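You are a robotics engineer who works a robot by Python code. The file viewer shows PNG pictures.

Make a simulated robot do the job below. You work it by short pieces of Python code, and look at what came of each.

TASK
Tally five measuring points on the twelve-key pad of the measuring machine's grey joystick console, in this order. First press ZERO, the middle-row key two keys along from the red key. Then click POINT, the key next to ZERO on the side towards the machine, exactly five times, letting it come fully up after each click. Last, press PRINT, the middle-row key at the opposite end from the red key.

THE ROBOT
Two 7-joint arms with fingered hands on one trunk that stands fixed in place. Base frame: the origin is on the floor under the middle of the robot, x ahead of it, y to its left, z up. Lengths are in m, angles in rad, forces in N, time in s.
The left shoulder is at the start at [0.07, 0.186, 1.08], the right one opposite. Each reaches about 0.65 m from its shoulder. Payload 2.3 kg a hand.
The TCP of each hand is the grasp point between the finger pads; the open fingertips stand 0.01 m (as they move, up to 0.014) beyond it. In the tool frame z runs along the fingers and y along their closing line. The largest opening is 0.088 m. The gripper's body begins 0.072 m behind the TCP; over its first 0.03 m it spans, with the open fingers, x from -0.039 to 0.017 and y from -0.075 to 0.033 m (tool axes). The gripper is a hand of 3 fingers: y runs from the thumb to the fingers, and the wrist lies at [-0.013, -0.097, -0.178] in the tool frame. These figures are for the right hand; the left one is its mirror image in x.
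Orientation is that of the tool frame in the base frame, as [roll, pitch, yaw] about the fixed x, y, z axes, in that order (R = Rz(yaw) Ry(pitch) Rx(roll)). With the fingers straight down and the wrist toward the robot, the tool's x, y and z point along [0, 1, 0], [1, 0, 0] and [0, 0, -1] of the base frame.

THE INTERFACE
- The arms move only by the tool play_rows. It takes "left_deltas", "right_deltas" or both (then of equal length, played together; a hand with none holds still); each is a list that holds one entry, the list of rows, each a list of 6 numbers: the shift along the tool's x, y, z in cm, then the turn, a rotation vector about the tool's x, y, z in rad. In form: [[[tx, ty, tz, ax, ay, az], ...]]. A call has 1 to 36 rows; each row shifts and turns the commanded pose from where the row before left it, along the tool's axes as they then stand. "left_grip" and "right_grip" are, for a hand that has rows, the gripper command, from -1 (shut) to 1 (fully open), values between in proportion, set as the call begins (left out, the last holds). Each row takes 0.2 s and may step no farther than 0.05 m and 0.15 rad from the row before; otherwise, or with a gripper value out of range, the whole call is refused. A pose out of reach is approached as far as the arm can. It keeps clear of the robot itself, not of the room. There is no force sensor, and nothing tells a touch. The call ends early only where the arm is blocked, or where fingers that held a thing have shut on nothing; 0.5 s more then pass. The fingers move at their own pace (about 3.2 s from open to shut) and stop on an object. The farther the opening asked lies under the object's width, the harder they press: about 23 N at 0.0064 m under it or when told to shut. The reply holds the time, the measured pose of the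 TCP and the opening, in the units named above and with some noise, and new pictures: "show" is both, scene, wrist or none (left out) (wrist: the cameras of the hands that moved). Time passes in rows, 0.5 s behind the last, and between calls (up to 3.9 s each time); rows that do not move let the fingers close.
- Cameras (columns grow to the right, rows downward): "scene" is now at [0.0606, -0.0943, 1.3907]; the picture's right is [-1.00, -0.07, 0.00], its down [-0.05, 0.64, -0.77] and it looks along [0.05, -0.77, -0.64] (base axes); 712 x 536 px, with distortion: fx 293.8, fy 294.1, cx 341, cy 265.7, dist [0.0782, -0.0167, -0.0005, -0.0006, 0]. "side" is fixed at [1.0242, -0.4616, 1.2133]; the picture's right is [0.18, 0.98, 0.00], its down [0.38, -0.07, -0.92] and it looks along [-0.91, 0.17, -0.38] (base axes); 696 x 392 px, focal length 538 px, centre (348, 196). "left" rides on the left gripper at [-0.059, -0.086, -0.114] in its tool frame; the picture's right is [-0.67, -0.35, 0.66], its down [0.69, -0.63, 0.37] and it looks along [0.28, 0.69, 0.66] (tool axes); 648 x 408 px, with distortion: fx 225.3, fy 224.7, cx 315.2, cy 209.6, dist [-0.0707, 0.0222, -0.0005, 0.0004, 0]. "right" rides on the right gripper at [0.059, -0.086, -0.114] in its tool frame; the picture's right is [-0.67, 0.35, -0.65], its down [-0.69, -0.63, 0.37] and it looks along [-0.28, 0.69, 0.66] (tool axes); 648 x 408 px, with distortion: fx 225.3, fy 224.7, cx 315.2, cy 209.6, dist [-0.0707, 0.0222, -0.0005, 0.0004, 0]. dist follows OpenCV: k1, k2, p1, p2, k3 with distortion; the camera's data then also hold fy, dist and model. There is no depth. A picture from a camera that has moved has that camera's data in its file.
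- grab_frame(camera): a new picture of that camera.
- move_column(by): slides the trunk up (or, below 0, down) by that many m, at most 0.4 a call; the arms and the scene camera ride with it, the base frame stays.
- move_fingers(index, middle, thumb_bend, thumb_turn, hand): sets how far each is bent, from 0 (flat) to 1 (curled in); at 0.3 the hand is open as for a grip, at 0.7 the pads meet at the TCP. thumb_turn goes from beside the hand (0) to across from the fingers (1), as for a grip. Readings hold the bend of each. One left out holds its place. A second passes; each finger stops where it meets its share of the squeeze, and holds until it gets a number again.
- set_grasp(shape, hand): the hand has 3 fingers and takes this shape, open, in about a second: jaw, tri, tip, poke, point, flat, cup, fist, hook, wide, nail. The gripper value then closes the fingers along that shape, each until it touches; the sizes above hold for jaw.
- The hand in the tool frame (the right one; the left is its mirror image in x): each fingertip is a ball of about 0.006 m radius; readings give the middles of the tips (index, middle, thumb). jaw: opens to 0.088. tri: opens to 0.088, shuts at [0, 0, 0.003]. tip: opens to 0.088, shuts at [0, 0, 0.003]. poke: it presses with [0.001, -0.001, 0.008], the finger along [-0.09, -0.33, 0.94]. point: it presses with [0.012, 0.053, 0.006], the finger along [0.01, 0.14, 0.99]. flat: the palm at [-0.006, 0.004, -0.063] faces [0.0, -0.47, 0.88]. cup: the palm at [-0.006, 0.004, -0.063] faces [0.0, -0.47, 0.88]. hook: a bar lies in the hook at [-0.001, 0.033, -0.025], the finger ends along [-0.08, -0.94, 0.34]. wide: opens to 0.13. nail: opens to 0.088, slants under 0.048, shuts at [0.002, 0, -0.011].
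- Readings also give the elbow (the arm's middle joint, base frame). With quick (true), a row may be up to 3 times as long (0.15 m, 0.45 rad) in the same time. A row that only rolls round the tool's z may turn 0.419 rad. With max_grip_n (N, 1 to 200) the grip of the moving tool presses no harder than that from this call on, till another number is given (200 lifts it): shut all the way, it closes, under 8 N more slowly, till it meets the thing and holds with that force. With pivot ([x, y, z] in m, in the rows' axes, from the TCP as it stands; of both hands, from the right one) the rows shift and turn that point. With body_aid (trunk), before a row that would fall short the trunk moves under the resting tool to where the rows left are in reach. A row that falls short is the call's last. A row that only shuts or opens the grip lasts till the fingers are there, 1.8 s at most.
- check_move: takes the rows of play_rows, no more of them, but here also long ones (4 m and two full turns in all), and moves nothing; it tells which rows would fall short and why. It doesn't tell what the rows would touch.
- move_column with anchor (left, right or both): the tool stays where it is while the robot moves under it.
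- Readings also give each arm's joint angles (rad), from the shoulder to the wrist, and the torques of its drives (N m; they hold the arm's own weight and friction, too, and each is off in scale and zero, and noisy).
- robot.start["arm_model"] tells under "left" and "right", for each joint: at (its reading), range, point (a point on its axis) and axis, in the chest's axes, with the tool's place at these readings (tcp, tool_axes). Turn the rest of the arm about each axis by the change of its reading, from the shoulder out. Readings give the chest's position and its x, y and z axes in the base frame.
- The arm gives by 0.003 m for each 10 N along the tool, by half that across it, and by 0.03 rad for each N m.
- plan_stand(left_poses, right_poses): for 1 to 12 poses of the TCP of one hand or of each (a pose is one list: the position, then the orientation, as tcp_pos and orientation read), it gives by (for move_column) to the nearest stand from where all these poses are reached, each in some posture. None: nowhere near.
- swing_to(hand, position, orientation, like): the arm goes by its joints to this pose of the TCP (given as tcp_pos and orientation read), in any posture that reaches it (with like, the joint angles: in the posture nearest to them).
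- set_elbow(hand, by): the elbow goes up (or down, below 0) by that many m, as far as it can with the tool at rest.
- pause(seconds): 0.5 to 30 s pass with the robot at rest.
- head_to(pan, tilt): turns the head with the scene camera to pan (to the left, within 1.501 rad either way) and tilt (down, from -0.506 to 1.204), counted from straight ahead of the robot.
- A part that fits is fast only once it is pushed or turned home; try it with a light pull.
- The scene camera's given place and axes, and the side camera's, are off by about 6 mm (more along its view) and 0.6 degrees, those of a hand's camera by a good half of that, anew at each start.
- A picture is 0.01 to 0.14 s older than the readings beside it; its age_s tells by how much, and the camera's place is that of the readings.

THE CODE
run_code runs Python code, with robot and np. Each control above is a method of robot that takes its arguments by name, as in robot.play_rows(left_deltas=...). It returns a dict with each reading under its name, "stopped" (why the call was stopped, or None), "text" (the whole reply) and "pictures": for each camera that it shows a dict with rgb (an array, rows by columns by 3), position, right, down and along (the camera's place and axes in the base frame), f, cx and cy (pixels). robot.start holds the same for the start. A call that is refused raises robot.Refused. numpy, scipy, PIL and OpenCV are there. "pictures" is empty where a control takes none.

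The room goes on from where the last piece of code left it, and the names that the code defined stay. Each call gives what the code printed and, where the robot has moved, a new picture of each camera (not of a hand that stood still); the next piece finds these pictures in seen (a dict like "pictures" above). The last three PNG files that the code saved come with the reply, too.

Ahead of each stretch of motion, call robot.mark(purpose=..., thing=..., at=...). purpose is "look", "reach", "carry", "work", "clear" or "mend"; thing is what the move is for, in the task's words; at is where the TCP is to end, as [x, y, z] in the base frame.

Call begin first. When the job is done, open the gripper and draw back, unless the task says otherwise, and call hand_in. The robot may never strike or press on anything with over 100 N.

Request:
begin()

```text
The code runs in /workdir/runs/start0.
time_s: 0.0
left_tcp_pos: [0.3816, -0.0518, 1.0293]
left_orientation: [-3.141, -0.002, 1.572]
left_grip_width: 0.0876
left_shape: jaw
left_bend: [0.3, 0.3, 0.3, 0.97]
left_fingertips: [[-0.0052, 0.0489, 0.0024], [0.0089, 0.0501, 0.0033], [0.0005, -0.0501, 0.0004]]
left_joint angles: [2.374, 0.026, 1.299, 1.662, 1.705, 1.292, -1.543]
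left_joint torques: [4.5, 1.88, 1.86, -1.79, -0.28, -0.04, 0.02]
left_elbow: [0.2344, 0.167, 1.2416]
right_tcp_pos: [0.1609, -0.4563, 0.909]
right_orientation: [3.142, 0.0, 1.571]
right_grip_width: 0.0877
right_shape: jaw
right_bend: [0.3, 0.3, 0.3, 0.97]
right_fingertips: [[0.0045, 0.0493, 0.0022], [-0.0093, 0.0504, 0.0027], [0.0001, -0.05, 0.0013]]
right_joint angles: [2.503, 0.632, -1.623, 1.984, -1.735, 1.372, 0.534]
right_joint torques: [1.81, -4.3, -1.32, -1.11, 0.18, 0.33, 0.03]
right_elbow: [0.1716, -0.3431, 1.2202]
trunk travel left (down, up): [-0.638, 0.202]
chest position: [0.0037, -0.0043, 1.0823]
chest axes: [[1.0, 0.0002, -0.003], [-0.0002, 1.0, 0.0034], [0.003, -0.0034, 1.0]]
head pan, tilt: [-1.499, 0.693]
at 0 s; pictures: scene, right, left, side
```

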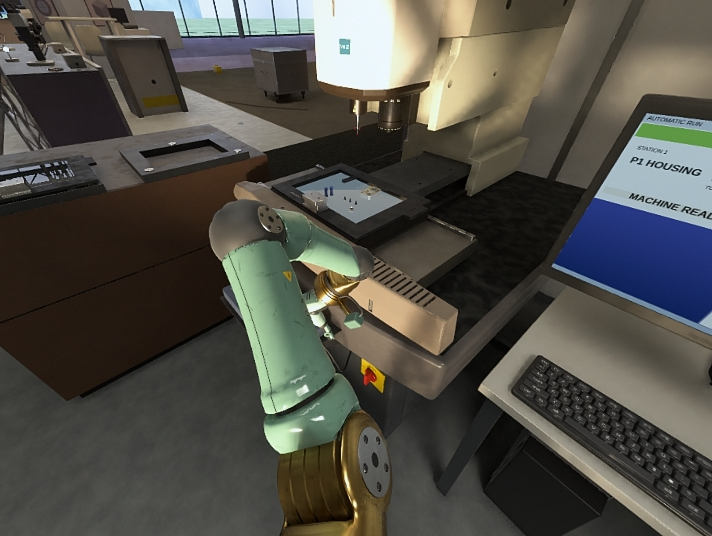

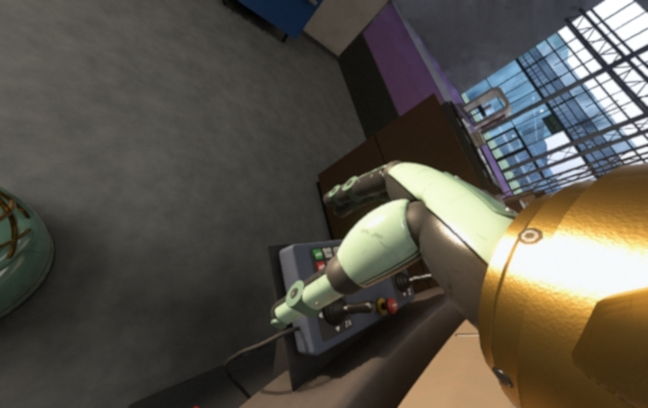

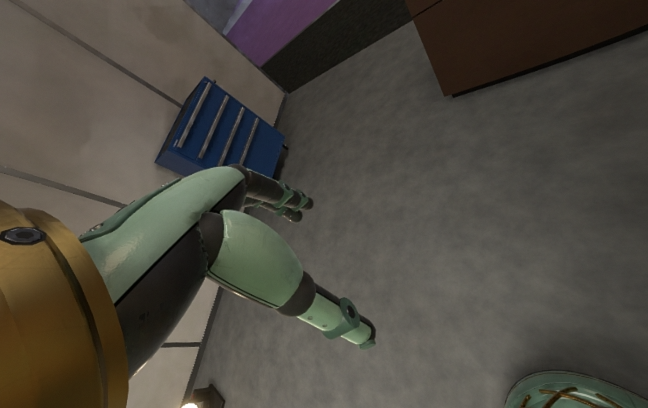

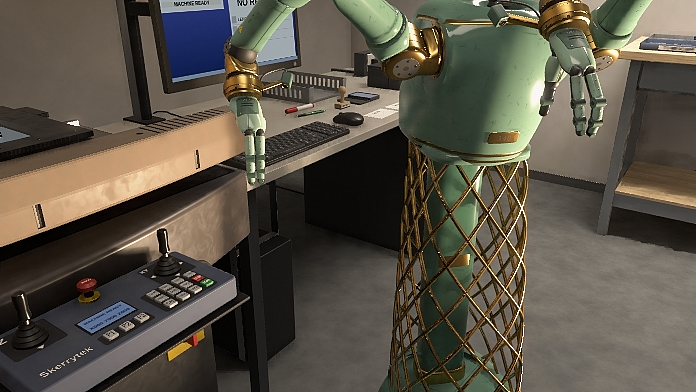

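```python
import cv2, numpy as np
from PIL import Image
print(robot.start.keys())
P=robot.start['pictures']
for k,v in P.items():
    print(k,{a:(b if a!='rgb' else b.shape) for a,b in v.items()})
def crop(img,box,s,name):
    x0,y0,x1,y1=box
    c=cv2.resize(img[y0:y1,x0:x1],None,fx=s,fy=s,interpolation=cv2.INTER_CUBIC)
    Image.fromarray(c).save(name)
crop(P['side']['rgb'],(120,220,260,330),7,'a.png')
crop(P['right']['rgb'],(260,220,440,390),5,'b.png')
crop(P['side']['rgb'],(0,200,280,392),4,'c.png')
print(robot.start['arm_model'])
```

```text
dict_keys(['stopped', 'text', 'time_s', 'left_tcp_pos', 'left_orientation', 'left_grip_width', 'left_shape', 'left_bend', 'left_fingertips', 'left_joint angles', 'left_joint torques', 'left_elbow', 'right_tcp_pos', 'right_orientation', 'right_grip_width', 'right_shape', 'right_bend', 'right_fingertips', 'right_joint angles', 'right_joint torques', 'right_elbow', 'trunk travel left (down, up)', 'chest position', 'chest axes', 'head pan, tilt', 'pictures', 'arm_model'])
scene {'position': array([ 0.0606, -0.0943,  1.3907]), 'right': array([-0.9975, -0.0709,  0.0028]), 'down': array([-0.0476,  0.6394, -0.7674]), 'along': array([ 0.0527, -0.7656, -0.6411]), 'f': 293.8, 'cx': 341.0, 'cy': 265.7, 'fy': 294.1, 'dist': array([ 0.0782, -0.0167, -0.0005, -0.0006,  0.    ]), 'model': 'radial', 'age_s': 0.084, 'rgb': (536, 712, 3)}
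right {'position': array([ 0.0744, -0.3986,  1.0215]), 'right': array([ 0.3491, -0.6717,  0.6534]), 'down': array([-0.6301, -0.6843, -0.3669]), 'along': array([ 0.6936, -0.2837, -0.6621]), 'f': 225.3, 'cx': 315.2, 'cy': 209.6, 'fy': 224.7, 'dist': array([-0.0707,  0.0222, -0.0005,  0.0004,  0.    ]), 'model': 'radial', 'age_s': 0.086, 'rgb': (408, 648, 3)}
left {'position': array([ 0.295 , -0.1093,  1.1424]), 'right': array([-0.349 , -0.6695, -0.6557]), 'down': array([-0.6295,  0.6859, -0.3652]), 'along': array([ 0.6942,  0.2853, -0.6608]), 'f': 225.3, 'cx': 315.2, 'cy': 209.6, 'fy': 224.7, 'dist': array([-0.0707,  0.0222, -0.0005,  0.0004,  0.    ]), 'model': 'radial', 'age_s': 0.107, 'rgb': (408, 648, 3)}
side {'position': array([ 1.0242, -0.4616,  1.2133]), 'right': array([0.1816, 0.9834, 0.    ]), 'down': array([ 0.3779, -0.0698, -0.9232]), 'along': array([-0.9079,  0.1676, -0.3843]), 'f': 538.5, 'cx': 348.0, 'cy': 196.0, 'age_s': 0.102, 'rgb': (392, 696, 3)}
{'left': {'at': [2.3733, 0.02531, 1.29887, 1.66208, 1.70519, 1.29085, -1.54252], 'range': [[-1.15192, 2.96706], [-0.40143, 2.56563], [-2.56563, 2.56563], [0.03491, 2.51327], [-2.86234, 2.86234], [-2.00713, 2.00713], [-3.00197, 3.00197]], 'point': [[0.0667, 0.1359, -0.0005], [0.0667, 0.1896, -0.0007], [0.1143, 0.1915, 0.0488], [0.23, 0.1738, 0.1604], [0.2563, 0.1074, 0.161], [0.2773, -0.0308, 0.128], [0.3107, -0.031, 0.0842]], 'axis': [[0.0, -1.0, 0.0034], [-0.7212, 0.0024, 0.6927], [-0.6925, -0.0278, -0.7209], [0.69, 0.2662, -0.6731], [-0.1466, 0.962, 0.2302], [0.7949, -0.024, 0.6063], [-0.6063, 0.0046, 0.7952]], 'slides': [False, False, False, False, False, False, False], 'tcp': [0.3752, -0.0445, -0.0492], 'tool_axes': [[-0.0007, 1.0, -0.0063], [1.0, 0.0007, 0.0057], [0.0057, -0.0063, -1.0]]}, 'right': {'at': [2.50333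, 0.63146, -1.62385, 1.98444, -1.73433, 1.37235, 0.53425], 'range': [[-1.15192, 2.96706], [-0.40143, 2.56563], [-2.56563, 2.56563], [0.03491, 2.51327], [-2.86234, 2.86234], [-2.00713, 2.00713], [-3.00197, 3.00197]], 'point': [[0.0667, -0.1285, 0.0004], [0.0667, -0.1822, 0.0005], [0.0996, -0.2226, 0.0453], [0.1673, -0.3354, 0.1395], [0.1364, -0.3893, 0.1042], [0.0572, -0.4615, 0.0087], [0.0905, -0.4618, -0.035]], 'axis': [[0.0, -1.0, 0.0034], [0.8049, -0.002, -0.5934], [0.479, -0.5881, 0.6518], [0.7853, -0.0449, -0.6175], [-0.5518, -0.5031, -0.6651], [0.4049, -0.8589, 0.3137], [0.606, -0.0049, -0.7955]], 'slides': [False, False, False, False, False, False, False], 'tcp': [0.155, -0.4499, -0.1687], 'tool_axes': [[0.0001, 1.0, -0.006], [1.0, -0.0001, 0.0052], [0.0052, -0.006, -1.0]]}}
at 0 s; pictures: a.png, b.png, c.png
```

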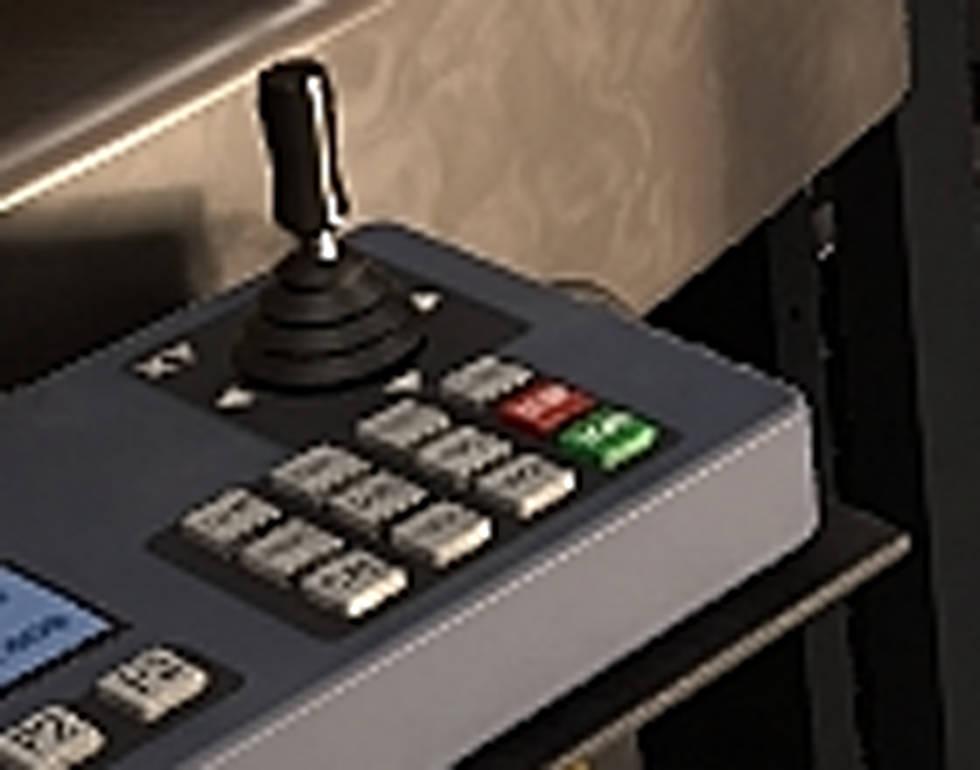

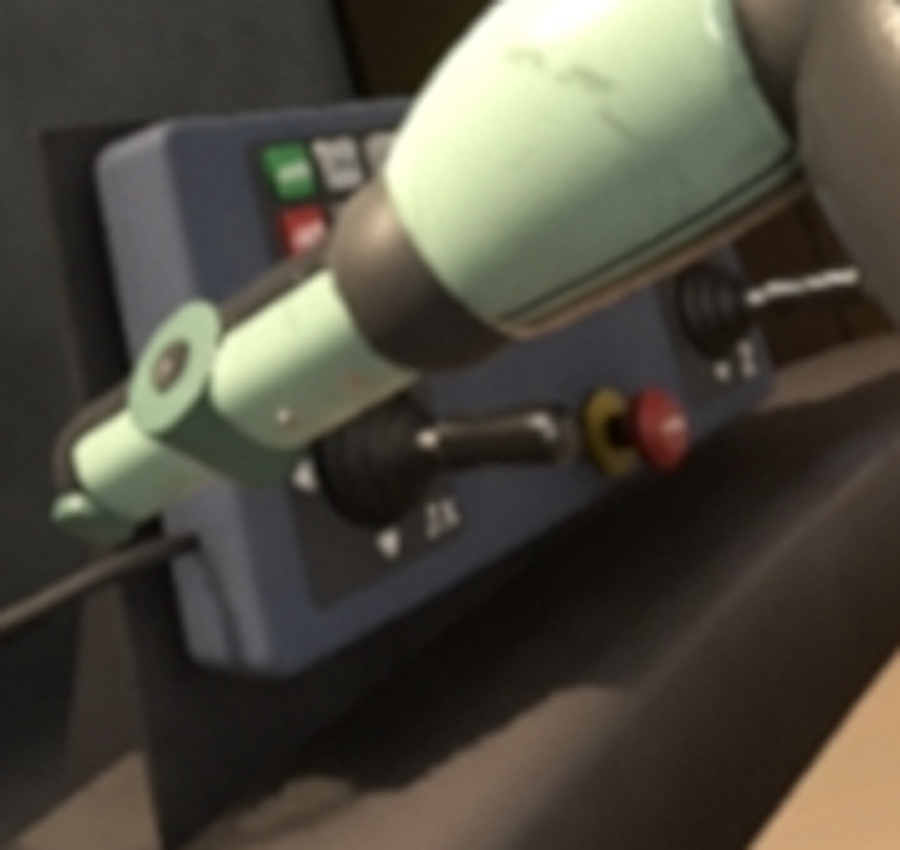

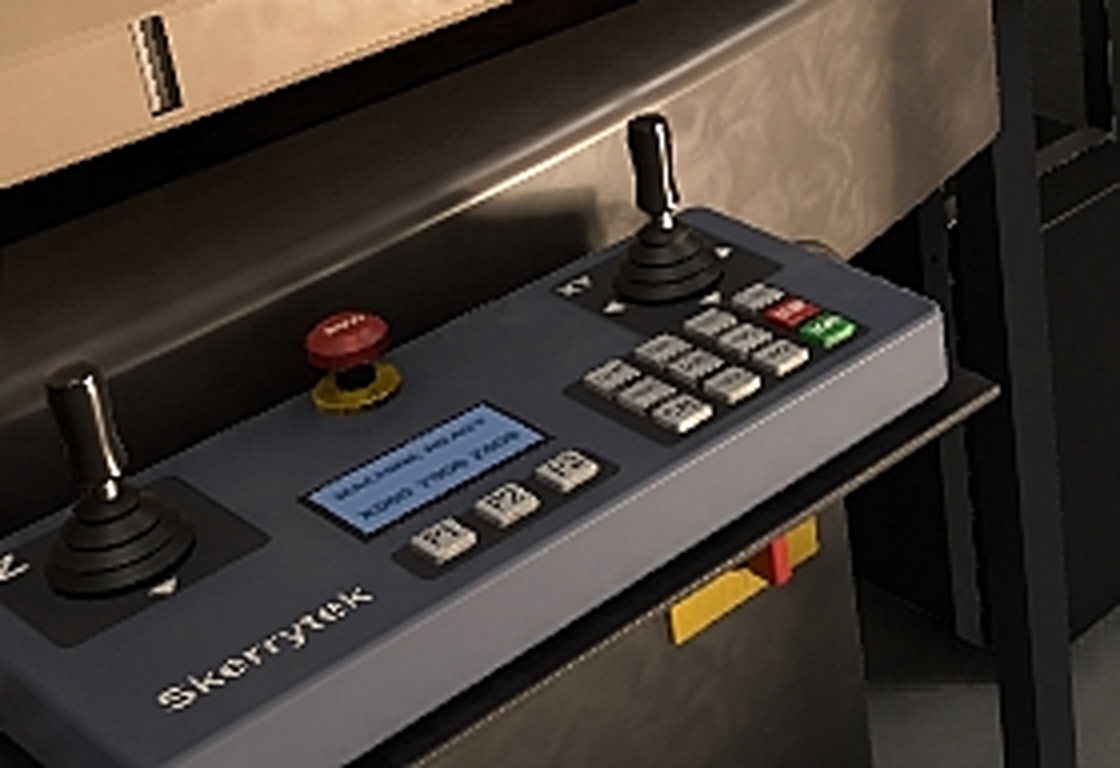

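```python
from scipy.spatial.transform import Rotation as Rot
def K(c): return np.array([[c['f'],0,c['cx']],[0,c.get('fy',c['f']),c['cy']],[0,0,1.]])
def D(c): return np.array(c.get('dist',np.zeros(5)),float)
def RC(c):
    M=np.array([c['right'],c['down'],c['along']]).T
    u,s,vt=np.linalg.svd(M); return u@vt
def ray(c,uv):
    p=cv2.undistortPointsIter(np.array([[uv]],float),K(c),D(c),None,None,(3,100,1e-9))[0,0]
    d=RC(c)@np.array([p[0],p[1],1]); return np.array(c['position']),d/np.linalg.norm(d)
def proj(c,X):
    X=np.atleast_2d(X); Y=(X-np.array(c['position']))@RC(c)
    return cv2.projectPoints(Y,np.zeros(3),np.zeros(3),K(c),D(c))[0][:,0]
def tri(rs):
    A=np.zeros((3,3));b=np.zeros(3)
    for o,d in rs:
        M=np.eye(3)-np.outer(d,d);A+=M;b+=M@o
    X=np.linalg.solve(A,b)
    return X,[np.linalg.norm(np.cross(X-o,d)) for o,d in rs]
def un(p,o,s): return (o[0]+(p[0]+.5)/s-.5,o[1]+(p[1]+.5)/s-.5)
np.set_printoptions(precision=4,suppress=True)
S=P['side'];Rr=P['right']
a=lambda p:un(p,(120,220),7); b=lambda p:un(p,(260,220),5); c=lambda p:un(p,(0,200),4)
for n,s,r in [('green',a((608,430)),b((290,170))),('red',a((546,400)),b((306,232))),('joytop',a((293,68)),b((562,435))),('joyneck',a((325,250)),b((428,438))),('estop',c((347,330)),b((670,428))),('XY',a((165,360)),b((441,518))),('joy2neck',c((108,492)),b((755,297)))]:
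    print(n,tri([ray(S,s),ray(Rr,r)]))
crop(P['scene']['rgb'],(200,230,400,410),5,'a.png')
```

```text
green (array([ 0.2736, -0.5467,  0.7691]), [np.float64(0.0003849675228738264), np.float64(0.0003849675228739257)])
red (array([ 0.2597, -0.5606,  0.7699]), [np.float64(0.000711517607780058), np.float64(0.0007115176077799037)])
joytop (array([ 0.2171, -0.6124,  0.8369]), [np.float64(0.0005403896734722976), np.float64(0.0005403896734721486)])
joyneck (array([ 0.2194, -0.6108,  0.7913]), [np.float64(0.0005226853966991237), np.float64(0.0005226853966992071)])
estop (array([ 0.2849, -0.7156,  0.7932]), [np.float64(0.0002145845963032715), np.float64(0.00021458459630329649)])
XY (array([ 0.2174, -0.6497,  0.765 ]), [np.float64(0.000880914808721124), np.float64(0.0008809148087212796)])
joy2neck (array([ 0.3748, -0.7662,  0.7914]), [np.float64(0.0008775000127298936), np.float64(0.0008775000127299152)])
at 0 s; pictures: a.png
```

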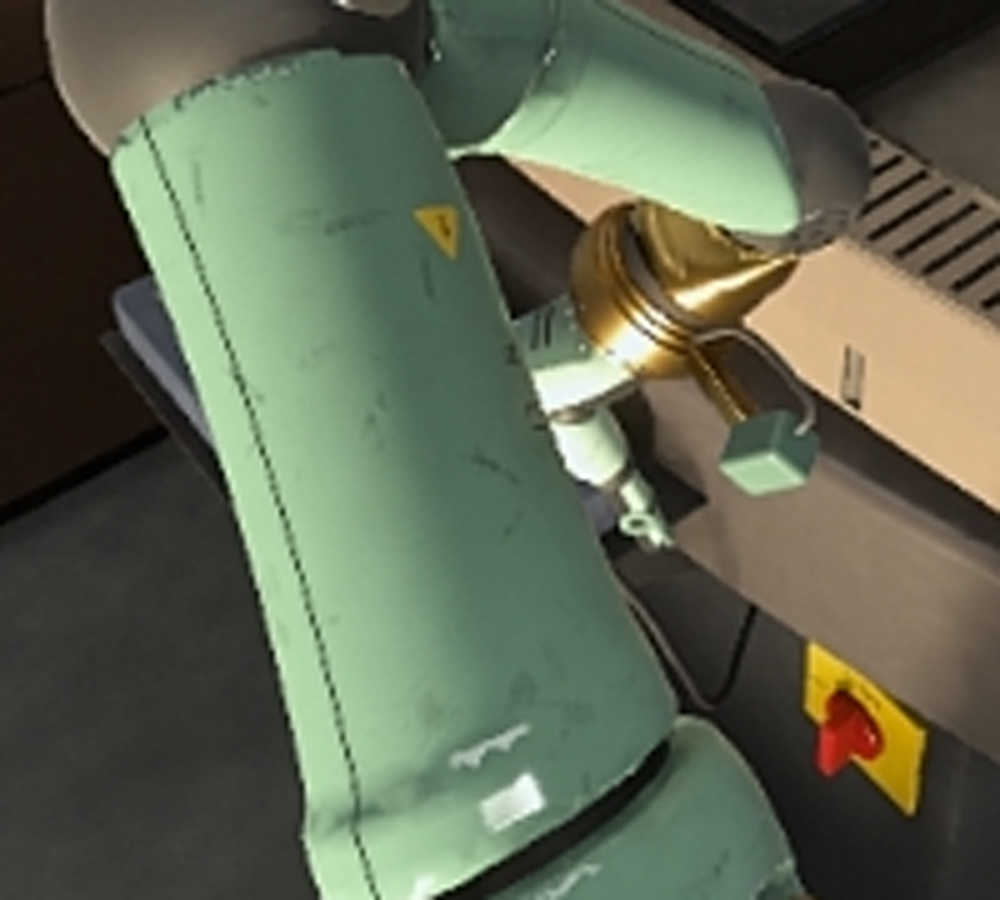

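```python
def onz(c,uv,z):
    o,d=ray(c,uv); return o+d*(z-o[2])/d[2]
kp=[[(487,375),(403,420),(320,466),(230,511)],[(546,400),(463,448),(378,495),(292,544)],[(608,429),(527,476),(442,525),(354,576)]]
KS=np.array([[onz(S,a(p),0.7695) for p in r] for r in kp]);print(KS)
print(np.diff(KS,axis=1).mean((0,1)),np.diff(KS,axis=0).mean((0,1)))
# average several frames
fr=[robot.grab_frame(camera='side') for i in range(8)]
print(fr[0].keys())
im=np.mean([f['pictures']['side']['rgb'] for f in fr],0).astype(np.uint8)
side0=im
crop(im,(135,262,225,318),12,'a.png')
crop(im,(0,60,360,300),3,'b.png')
print(fr[-1].get('time_s'))
```

```text
[[[ 0.2447 -0.5754  0.7695]
  [ 0.2614 -0.5922  0.7695]
  [ 0.2778 -0.608   0.7695]
  [ 0.2929 -0.6247  0.7695]]

 [[ 0.2583 -0.5614  0.7695]
  [ 0.2759 -0.5779  0.7695]
  [ 0.2922 -0.5942  0.7695]
  [ 0.3085 -0.6099  0.7695]]

 [[ 0.2736 -0.547   0.7695]
  [ 0.2902 -0.5632  0.7695]
  [ 0.3068 -0.5795  0.7695]
  [ 0.3233 -0.5956  0.7695]]]
[ 0.0165 -0.0163  0.    ] [0.0146 0.0144 0.    ]
dict_keys(['stopped', 'text', 'taken', 'pictures'])
None
at 0 s; pictures: a.png, b.png
```

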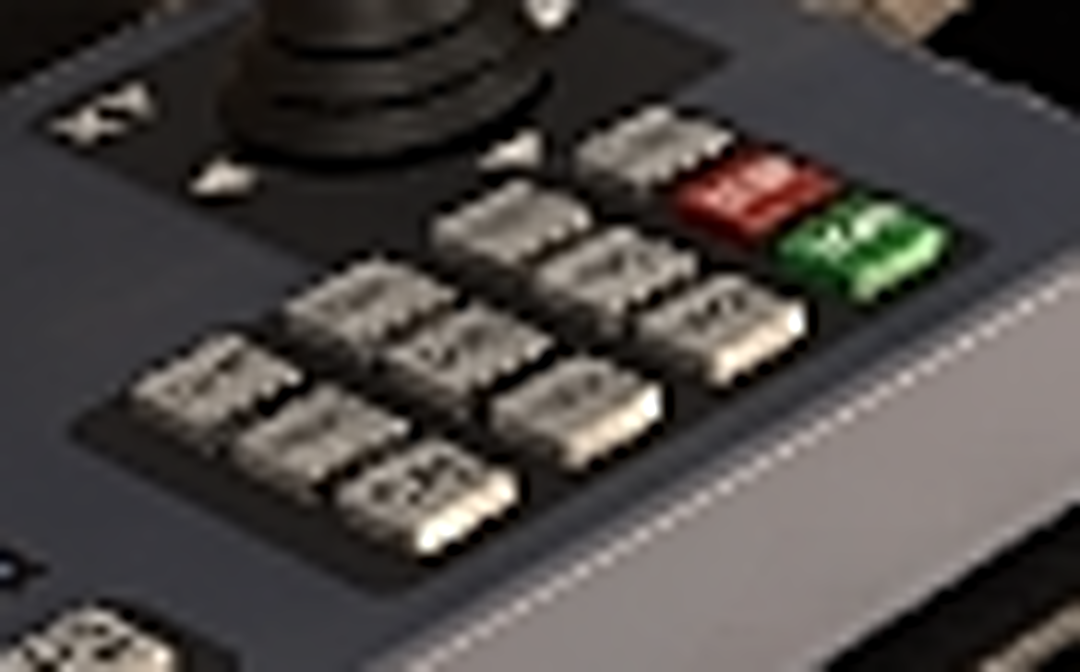

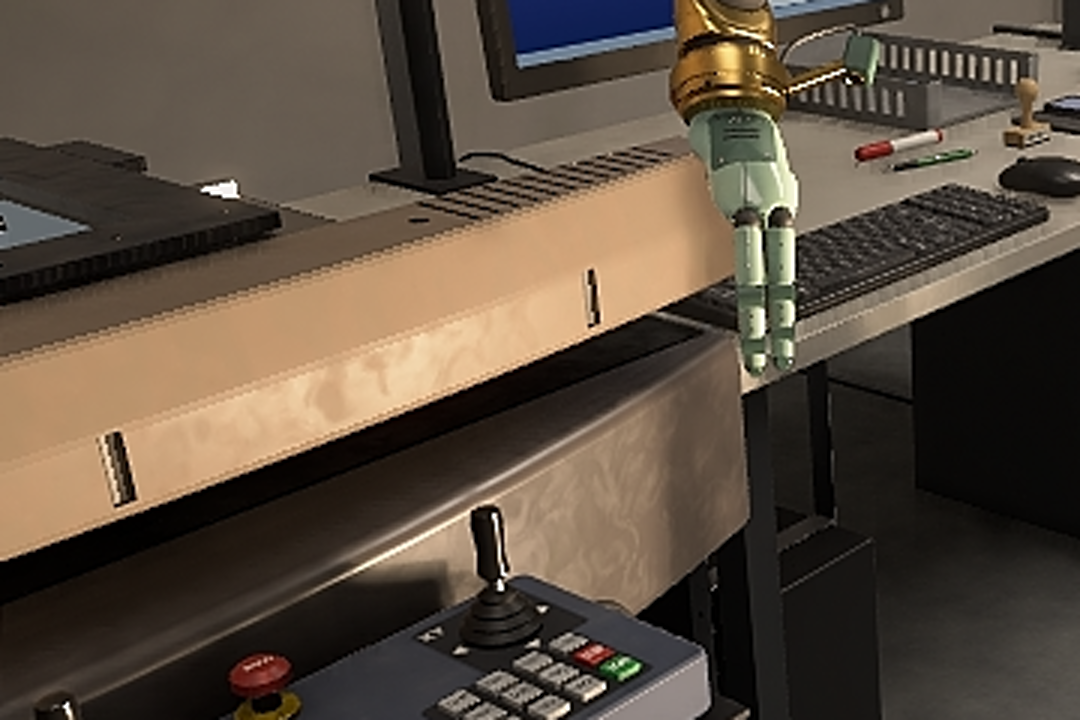

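```python
def Rof(r): return Rot.from_euler('xyz',r['right_orientation']).as_matrix()
def Rtool(adeg,tilt=0):
    a_=np.radians(adeg); y=np.array([np.cos(a_),np.sin(a_),0]); z=np.array([0,0,-1.]); x=np.cross(y,z)
    return np.array([x,y,z]).T@Rot.from_rotvec([-np.radians(tilt),0,0]).as_matrix()
def rows_from(p,R,poses):
    out=[]
    for q,Q in poses:
        out.append([float(v) for v in np.r_[100*R.T@(q-p),Rot.from_matrix(R.T@Q).as_rotvec()]]); p,R=q,Q
    return out
def approach(p0,R0,p1,R1,n):
    rv=Rot.from_matrix(R0.T@R1).as_rotvec(); ps=[]
    c1=p0+(p1-p0)*[.5,.5,0.1]; c2=p1+[0,0,0.05]
    for i in range(1,n+1):
        t=i/n; s=t*t*(3-2*t)*.7+.3*t
        q=(1-s)**3*p0+3*(1-s)**2*s*c1+3*(1-s)*s*s*c2+s**3*p1
        sr=min(1,t/.9); sr=sr*sr*(3-2*sr)*.5+.5*sr
        ps.append((q,R0@Rot.from_rotvec(rv*sr).as_matrix()))
    return ps
p0=np.array(robot.start['right_tcp_pos']);R0=Rof(robot.start)
for ad,tl in [(-70,0),(-70,10),(-85,10)]:
    R1=Rtool(ad,tl); print(R1@np.array([-.09,-.33,.94]))
    ps=approach(p0,R0,np.array([.292,-.594,.805]),R1,14)
    ps+= [(np.array(q),R1) for q in [(.292,-.594,.772),(.278,-.608,.79),(.278,-.608,.772),(.3085,-.61,.79),(.3085,-.61,.772)]]
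    print(ad,tl,robot.check_move(right_deltas=[rows_from(p0,R0,ps)])['text'])
# machine cover mark
print(tri([ray(S,un((592,297),(0,60),3)),ray(P['scene'],un((853,378),(200,230),5))]))
# fingertips in side/hand pictures
tips=p0+np.array(robot.start['right_fingertips'])@R0.T
print(proj(S,tips),proj(Rr,tips))
def over(cam,pts,box,s,name,img=None,rad=None):
    img=cam['rgb'] if img is None else img
    x0,y0,x1,y1=box
    cc=cv2.resize(img[y0:y1,x0:x1],None,fx=s,fy=s,interpolation=cv2.INTER_CUBIC)
    pts=np.atleast_2d(pts)
    for i,(X,uv) in enumerate(zip(pts,proj(cam,pts))):
        q=(int(round((uv[0]-x0+.5)*s-.5)),int(round((uv[1]-y0+.5)*s-.5)))
        cv2.circle(cc,q,2,(255,0,255),-1)
        if rad is not None and rad[i]>0: cv2.circle(cc,q,int(rad[i]*cam['f']/((X-cam['position'])@cam['along'])*s),(255,255,0),1)
    Image.fromarray(cc).save(name)
over(S,tips,(230,150,290,200),14,'a.png',side0,[.006]*3)
over(Rr,tips,(250,160,410,340),5,'b.png',None,[.006]*3)
```

```text
[-0.1974  0.2793 -0.94  ]
-70 0 every row is in reach
right fingertips at the last pose, as now bent (base frame): [[0.329, -0.653, 0.77], [0.316, -0.659, 0.769], [0.29, -0.562, 0.771]]
[-0.1399  0.1212 -0.983 ]
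-70 10 every row is in reach
right fingertips at the last pose, as now bent (base frame): [[0.328, -0.653, 0.779], [0.316, -0.659, 0.778], [0.29, -0.563, 0.762]]
[-0.1038  0.1533 -0.983 ]
-85 10 every row is in reach
right fingertips at the last pose, as now bent (base frame): [[0.316, -0.657, 0.779], [0.302, -0.659, 0.778], [0.303, -0.56, 0.762]]
(array([ 0.0243, -0.5644,  0.886 ]), [np.float64(0.002941044753810057), np.float64(0.002941044753810153)])
[[261.3402 180.1203]
 [252.6062 181.2219]
 [256.7671 159.9674]] [[325.1344 201.0129]
 [335.9093 211.786 ]
 [271.9513 319.1622]]
at 0 s; pictures: scene, side, a.png, b.png
```

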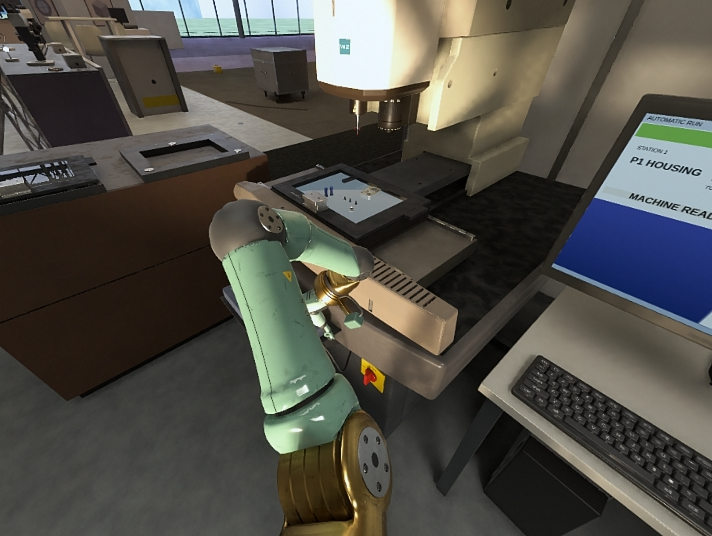

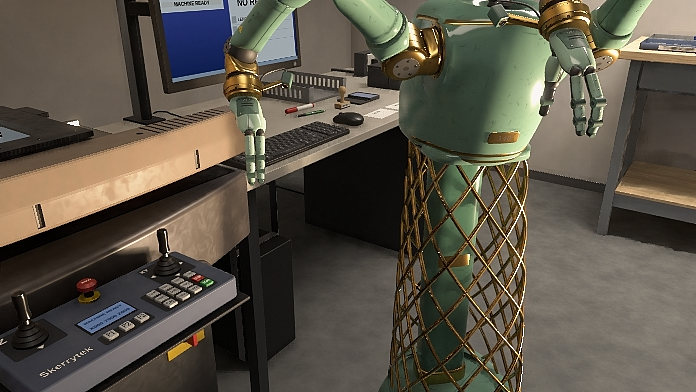

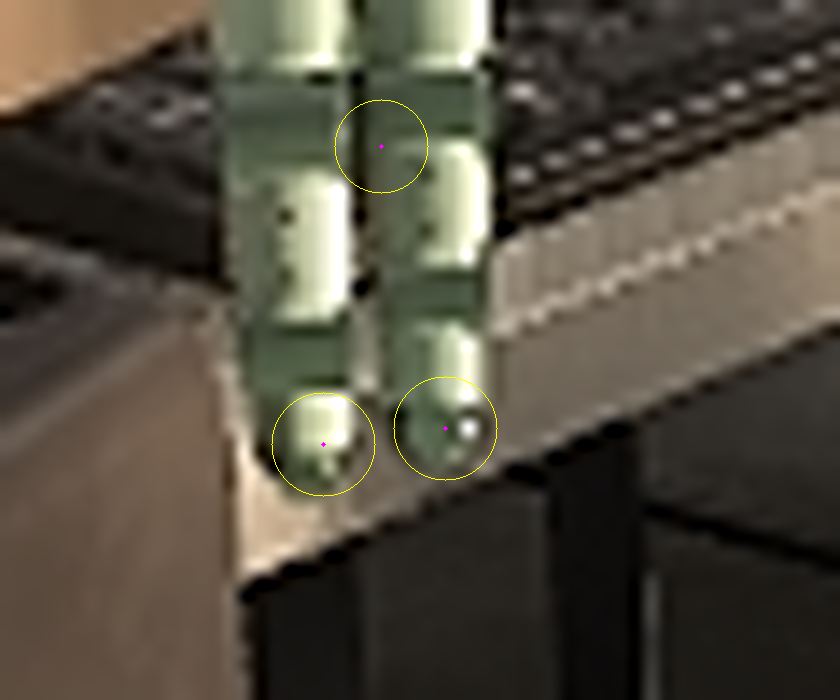

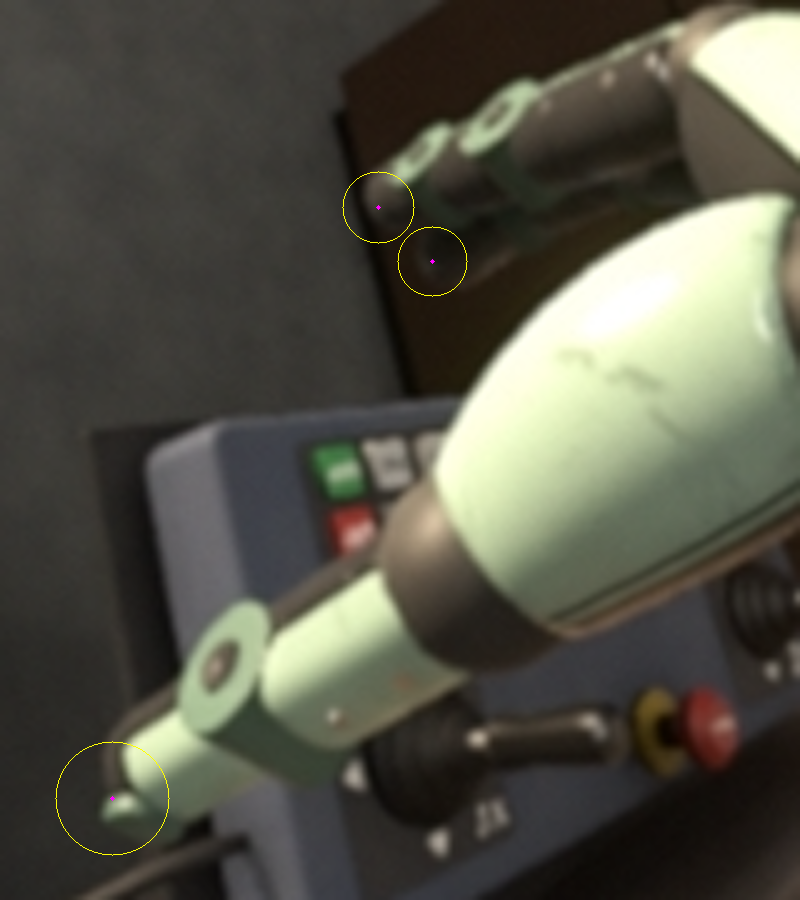

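```python
right0=dict(Rr); right0['rgb']=np.mean([robot.grab_frame(camera='right')['pictures']['right']['rgb'] for i in range(6)],0).astype(np.uint8)
robot.mark(purpose='reach',thing='ZERO key',at=[0.292,-0.594,0.80])
r=robot.set_grasp(shape='poke',hand='right');print(r['text'])
```

```text
time_s: 1.6
left_tcp_pos: [0.3817, -0.0522, 1.0293]
left_orientation: [-3.139, -0.003, 1.57]
left_grip_width: 0.0876
left_shape: jaw
left_bend: [0.3, 0.3, 0.3, 0.97]
left_fingertips: [[-0.0052, 0.0489, 0.0024], [0.0089, 0.0501, 0.0033], [0.0005, -0.0501, 0.0004]]
left_joint angles: [2.372, 0.023, 1.299, 1.658, 1.707, 1.292, -1.545]
left_joint torques: [4.41, 1.95, 1.61, -1.89, -0.28, -0.04, -0.01]
left_elbow: [0.2358, 0.1643, 1.2424]
right_tcp_pos: [0.1608, -0.4566, 0.9086]
right_orientation: [-3.14, -0.002, 1.571]
right_grip_width: 0.0002
right_shape: poke
right_bend: [0.65, 0.92, 1.0, 0.94]
right_fingertips: [[0.0009, 0.0065, 0.0036], [-0.0084, -0.0026, -0.0385], [0.0085, 0.0005, -0.032]]
right_joint angles: [2.503, 0.634, -1.623, 1.983, -1.735, 1.372, 0.536]
right_joint torques: [1.6, -4.52, -1.34, -1.22, 0.18, 0.24, 0.04]
right_elbow: [0.1715, -0.3392, 1.2182]
trunk travel left (down, up): [-0.638, 0.202]
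chest position: [0.0036, -0.0043, 1.0823]
chest axes: [[1.0, 0.0, -0.003], [0.0, 1.0, 0.0034], [0.003, -0.0034, 1.0]]
head pan, tilt: [-1.499, 0.693]
at 2 s; pictures: scene, right, side
```

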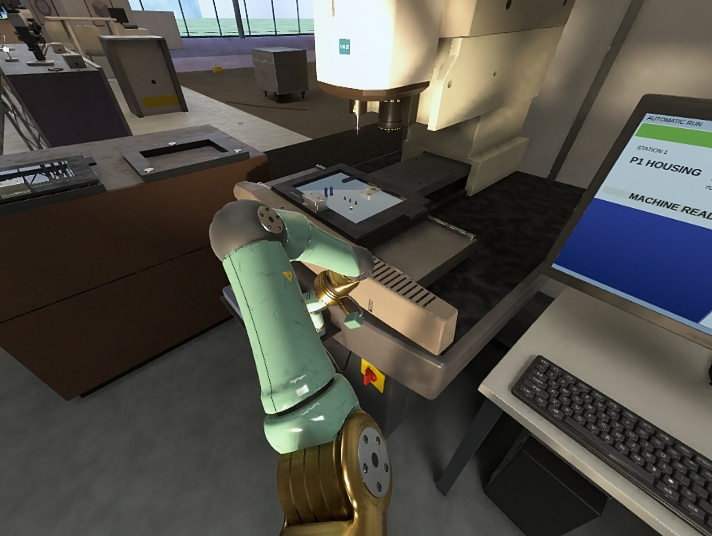

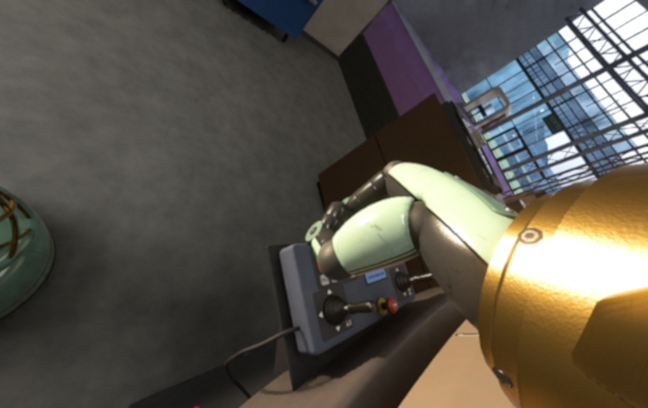

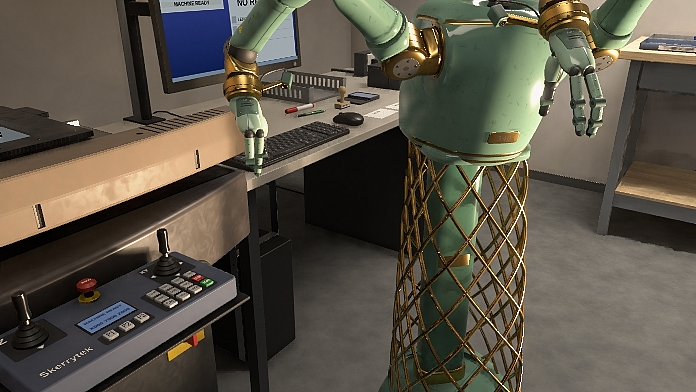

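```python
side1=seen['side'];right1=seen['right'];r1=r
RW=Rtool(-72,6)
p0=np.array(r['right_tcp_pos']);R0=Rof(r)
# commanded pose taken as the mean of the two resting readings
p0=(p0+np.array(robot.start['right_tcp_pos']))/2; R0=Rtool(0,0)
tipT=np.array([0.0009,0.0065,0.0036])
def tcp_for(key,h): return np.array(key)+[0,0,h+0.006]-RW@tipT
goal=tcp_for([.292,-.594,.7695],0.03)
robot.mark(purpose='reach',thing='ZERO key',at=[float(v) for v in goal])
ps=approach(p0,R0,goal,RW,14)
r=robot.play_rows(right_deltas=[rows_from(p0,R0,ps)],show='both');cmd=goal.copy()
def rep(r):
    print('t',r['time_s'],'stop',r['stopped'],'tcp',r['right_tcp_pos'],'cmd',cmd,'rot err',Rot.from_matrix(RW.T@Rof(r)).as_rotvec())
    print(' bend',r['right_bend'],'tip',r['right_fingertips'][0],'tipW',np.array(r['right_tcp_pos'])+Rof(r)@np.array(r['right_fingertips'][0]))
    print(' q',r['right_joint angles'],'tau',r['right_joint torques'],'chest',r['chest position'])
rep(r)
```

```text
t 5.7 stop None tcp [0.2882, -0.5866, 0.8079] cmd [ 0.289  -0.5878  0.8084] rot err [ 0.0021 -0.0024 -0.0061]
 bend [0.71, 0.93, 1.0, 1.0] tip [0.0025, 0.001, 0.0027] tipW [ 0.291  -0.587   0.8053]
 q [1.908, 0.583, -0.855, 1.515, -0.642, 0.347, 1.337] tau [4.74, -2.25, -1.86, -1.11, 0.23, 0.19, 0.0] chest [0.0039, -0.004, 1.0797]
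at 6 s; pictures: scene, right, side
```

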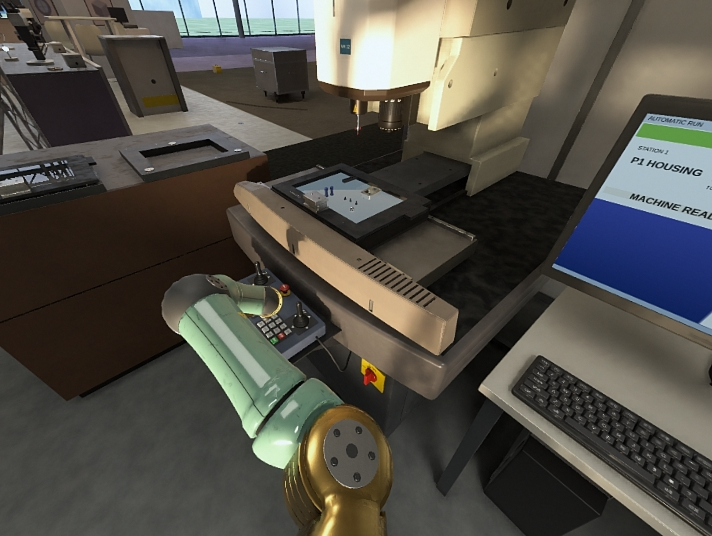

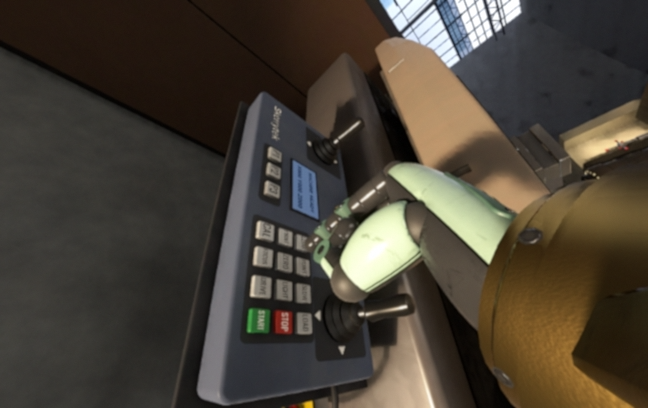

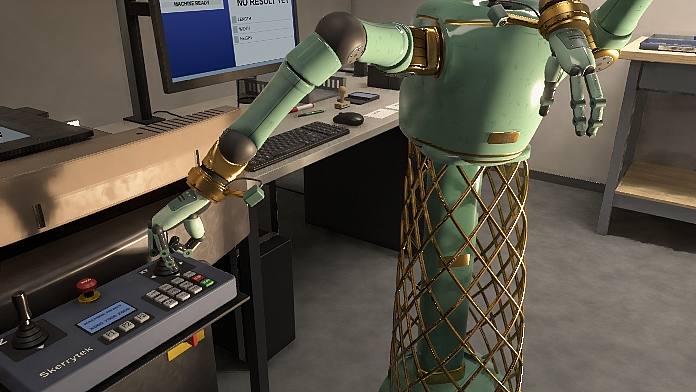

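```python
def avg(cam,n=8):
    fs=[robot.grab_frame(camera=cam)['pictures'][cam] for i in range(n)]
    o=dict(fs[0]); o['rgb']=np.mean([f['rgb'] for f in fs],0).round().astype(np.uint8)
    for k in ['position','right','down','along']: o[k]=np.mean([f[k] for f in fs],0)
    return o
r2=r
H2=avg('right');S2=avg('side');C2=avg('scene')
print(H2['position'],seen['right']['position'],r['pictures']['right']['position'])
crop(H2['rgb'],(235,205,345,345),8,'a.png')
crop(S2['rgb'],(130,215,230,320),10,'b.png')
crop(C2['rgb'],(245,295,330,360),12,'c.png')
```

```text
[ 0.3127 -0.4766  0.9112] [ 0.3127 -0.4766  0.9112] [ 0.3127 -0.4766  0.9112]
at 6 s; pictures: a.png, b.png, c.png
```

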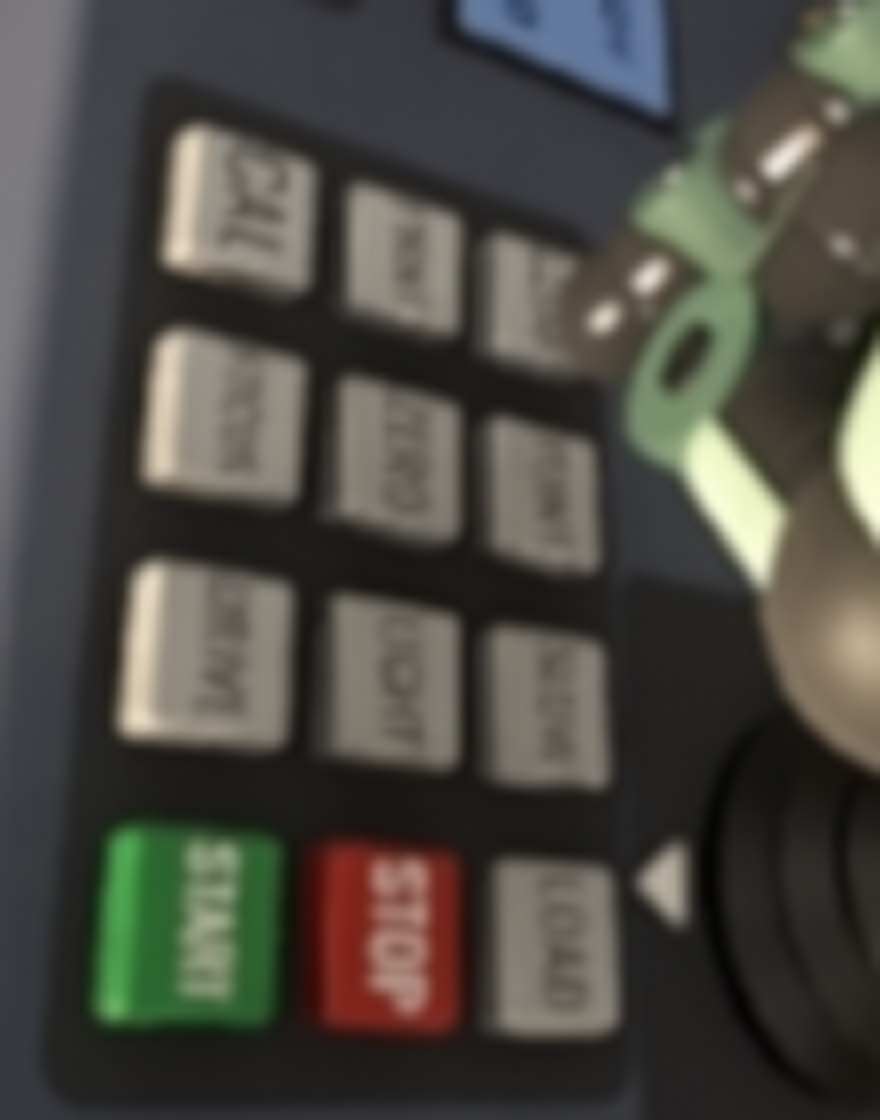

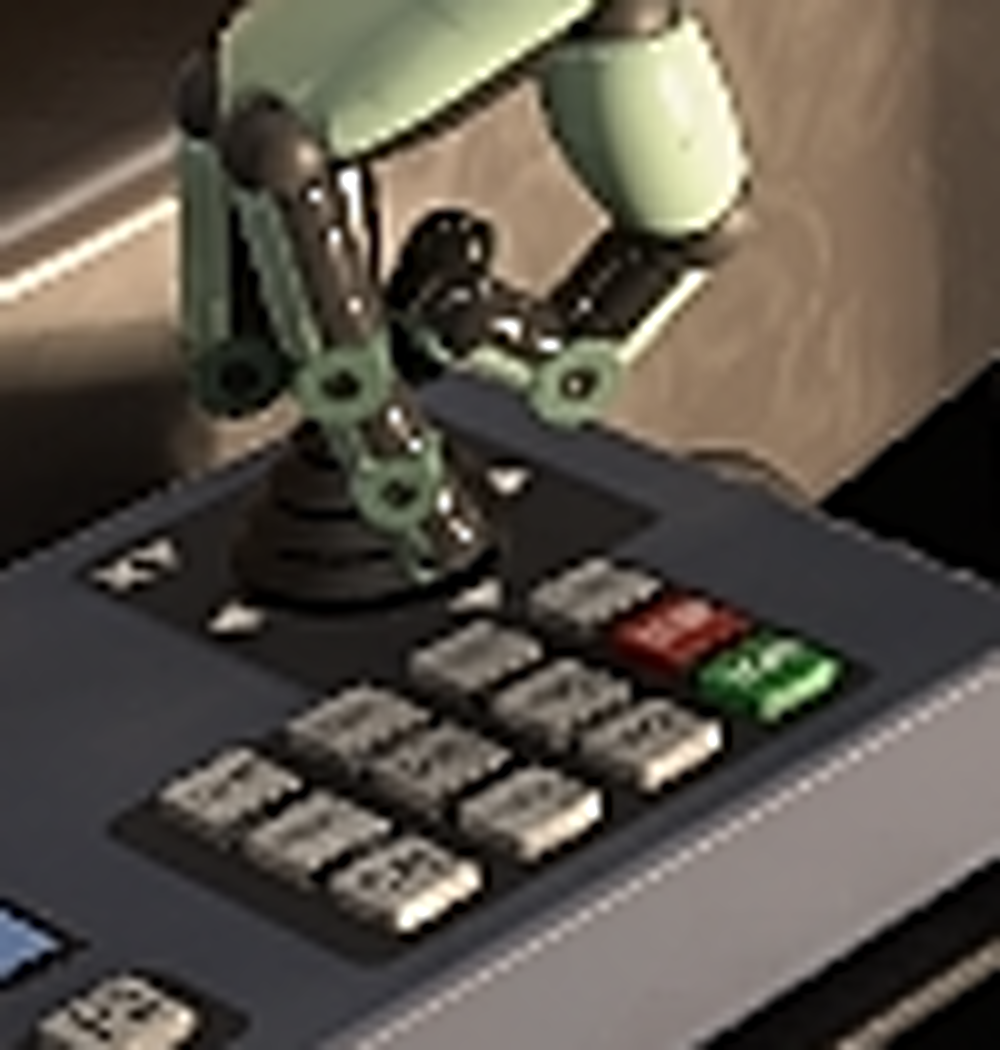

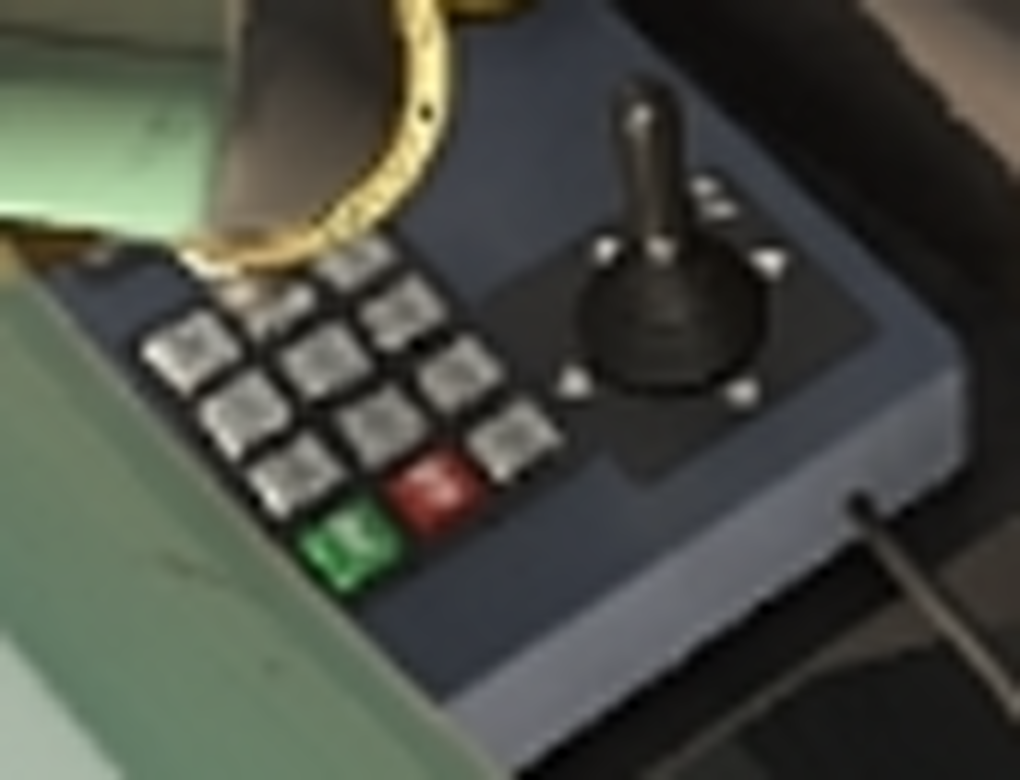

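```python
from scipy.optimize import least_squares
h=lambda p:un(p,(235,205),8); s12=lambda p:un(p,(135,262),12); sc=lambda p:un(p,(245,295),12)
oH={(0,0):(562,943),(0,1):(552,705),(0,2):(547,494),(1,0):(400,935),(1,1):(402,683),(1,2):(406,460),(1,3):(410,262),(2,0):(210,923),(2,1):(225,655),(2,2):(240,418),(2,3):(256,208)}
oS={(0,0):(655,145),(0,1):(512,220),(0,2):(370,298),(0,3):(218,378),(1,0):(755,187),(1,1):(617,265),(1,2):(470,345),(1,3):(323,428),(2,0):(862,235),(2,1):(722,314),(2,2):(577,398),(2,3):(425,482)}
oC={(0,0):(515,435),(0,1):(460,371),(0,2):(405,311),(1,0):(435,487),(1,1):(381,422),(1,2):(325,358),(2,0):(350,540),(2,1):(295,472),(2,2):(246,408),(2,3):(192,345)}
def adj(c,e):
    o=dict(c);M=RC(c);o['position']=np.array(c['position'])+M@e[:3];M=M@Rot.from_rotvec(e[3:]).as_matrix()
    o['right'],o['down'],o['along']=M.T;return o
def key(x,i,j):
    u=np.array([np.cos(x[3]),np.sin(x[3]),0]);v=np.array([-u[1],u[0],0])
    return x[:3]+u*x[4]*(j-2)+v*x[5]*(i-1)
def tipW(r,k=0): return np.array(r['right_tcp_pos'])+Rof(r)@np.array(r['right_fingertips'][k])
def res(x,usetip=1):
    eS,eH,eC=x[6:12],x[12:18],x[18:24];T=x[24:].reshape(-1,3)
    cs,ch,ch0,cc=adj(S,eS),adj(H2,eH),adj(Rr,eH),adj(C2,eC)
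    o=[]
    for obs,cam,f in [(oH,ch,h),(oS,cs,s12),(oC,cc,sc)]:
        for ij,p in obs.items(): o+=list((proj(cam,key(x,*ij))[0]-f(p))/.5)
    o+=list((proj(ch0,key(x,2,0))[0]-b((292,171)))/.7)+list((proj(ch0,key(x,1,0))[0]-b((308,235)))/1)
    for X,L in zip(T,[[(ch,h((670,884))),(cs,s12((515,153))),(cc,sc((574,383)))],
                      [(ch,(341.5,349.5)),(cs,a((425,300))),(cc,sc((742,392))),(ch0,b((305,474)))],
                      [(ch,(412,304.5)),(cs,a((293,68))),(ch0,b((570,435)))],
                      [(cs,a((165,360))),(ch0,b((441,518))),(cc,sc((713,198)))]]):
        for cam,p in L:o+=list((proj(cam,X)[0]-p)/1.)
    if usetip:
        o+=list((proj(cs,tipW(robot.start,0))[0]-un((442,422),(230,150),14))/.7)+list((proj(cs,tipW(robot.start,1))[0]-un((312,442),(230,150),14))/.7)
        o+=list((proj(cs,tipW(r2))[0]-un((460,548),(130,215),10))/.7)+list((proj(ch,tipW(r2))[0]-h((615,325)))/1.2)
        o+=list((proj(ch0,tipW(robot.start,0))[0]-un((393,200),(250,160),5))/1.5)
    o+=list(eS/[.004,.004,.006,.007,.007,.007])+list(eH/[.002,.002,.003,.004,.004,.004])+list(eC/[.004,.004,.006,.007,.007,.007])
    return np.array(o)
x0=np.r_[.292,-.594,.77,-.78,.023,.02,np.zeros(18),.24,-.59,.765,.2,-.59,.765,.217,-.612,.837,.217,-.65,.765]
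for ut in (0,1):
    sol=least_squares(res,x0,args=(ut,),x_scale=.001);x=sol.x
    print(x[:6],'\n',x[6:24].reshape(3,6),'\n',x[24:].reshape(-1,3),sol.cost,np.sqrt(np.diag(np.linalg.inv(sol.jac.T@sol.jac)))[:3])
print(sol.fun[-28:])
X=x.copy();eS,eH=x[6:12],x[12:18]
pts=[tipW(r2)]+[key(X,i,j) for i in range(3) for j in range(4)]
over(adj(H2,eH),pts,(235,205,345,345),8,'a.png',None,[.006]+[0]*12)
over(adj(S2,eS),pts,(135,245,225,318),12,'b.png',np.clip(255*(S2['rgb']/255)**.65,0,255).astype(np.uint8),[.006]+[0]*12)
```

```text
[ 0.2848 -0.5915  0.768  -0.7832  0.0229  0.0199] 
 [[ 0.0002 -0.001   0.0049  0.0015  0.0015 -0.0006]
 [-0.0037  0.0005 -0.0081 -0.005  -0.0027  0.0018]
 [-0.0013 -0.0024  0.0026  0.006  -0.0038  0.0013]] 
 [[ 0.2297 -0.5923  0.7637]
 [ 0.1925 -0.5912  0.7645]
 [ 0.2099 -0.6104  0.8368]
 [ 0.2094 -0.6478  0.7637]] 12.491207409682051 [0.001  0.0009 0.0026]
[ 0.2854 -0.593   0.7662 -0.786   0.0229  0.02  ] 
 [[-0.0015  0.0001  0.0052  0.0002  0.0018 -0.0005]
 [-0.005  -0.0004 -0.0064 -0.0082 -0.0004  0.0026]
 [-0.0014 -0.0024  0.0027  0.0058 -0.0037  0.0018]] 
 [[ 0.2299 -0.5938  0.7617]
 [ 0.193  -0.5921  0.7628]
 [ 0.2106 -0.6112  0.8353]
 [ 0.2101 -0.649   0.7617]] 18.949987929890654 [0.0006 0.0006 0.0009]
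[-0.5367  0.5211  0.168   0.0568 -1.6322 -0.0851 -1.4524 -0.687   1.6638
  0.1881 -0.3673  0.0198  0.8749  0.031   0.2614 -0.0687 -2.4763 -0.1993
 -2.142  -2.052  -0.1043  0.6542 -0.3432 -0.5929  0.4559  0.832  -0.5269
  0.2507]
at 6 s; pictures: a.png, b.png
```

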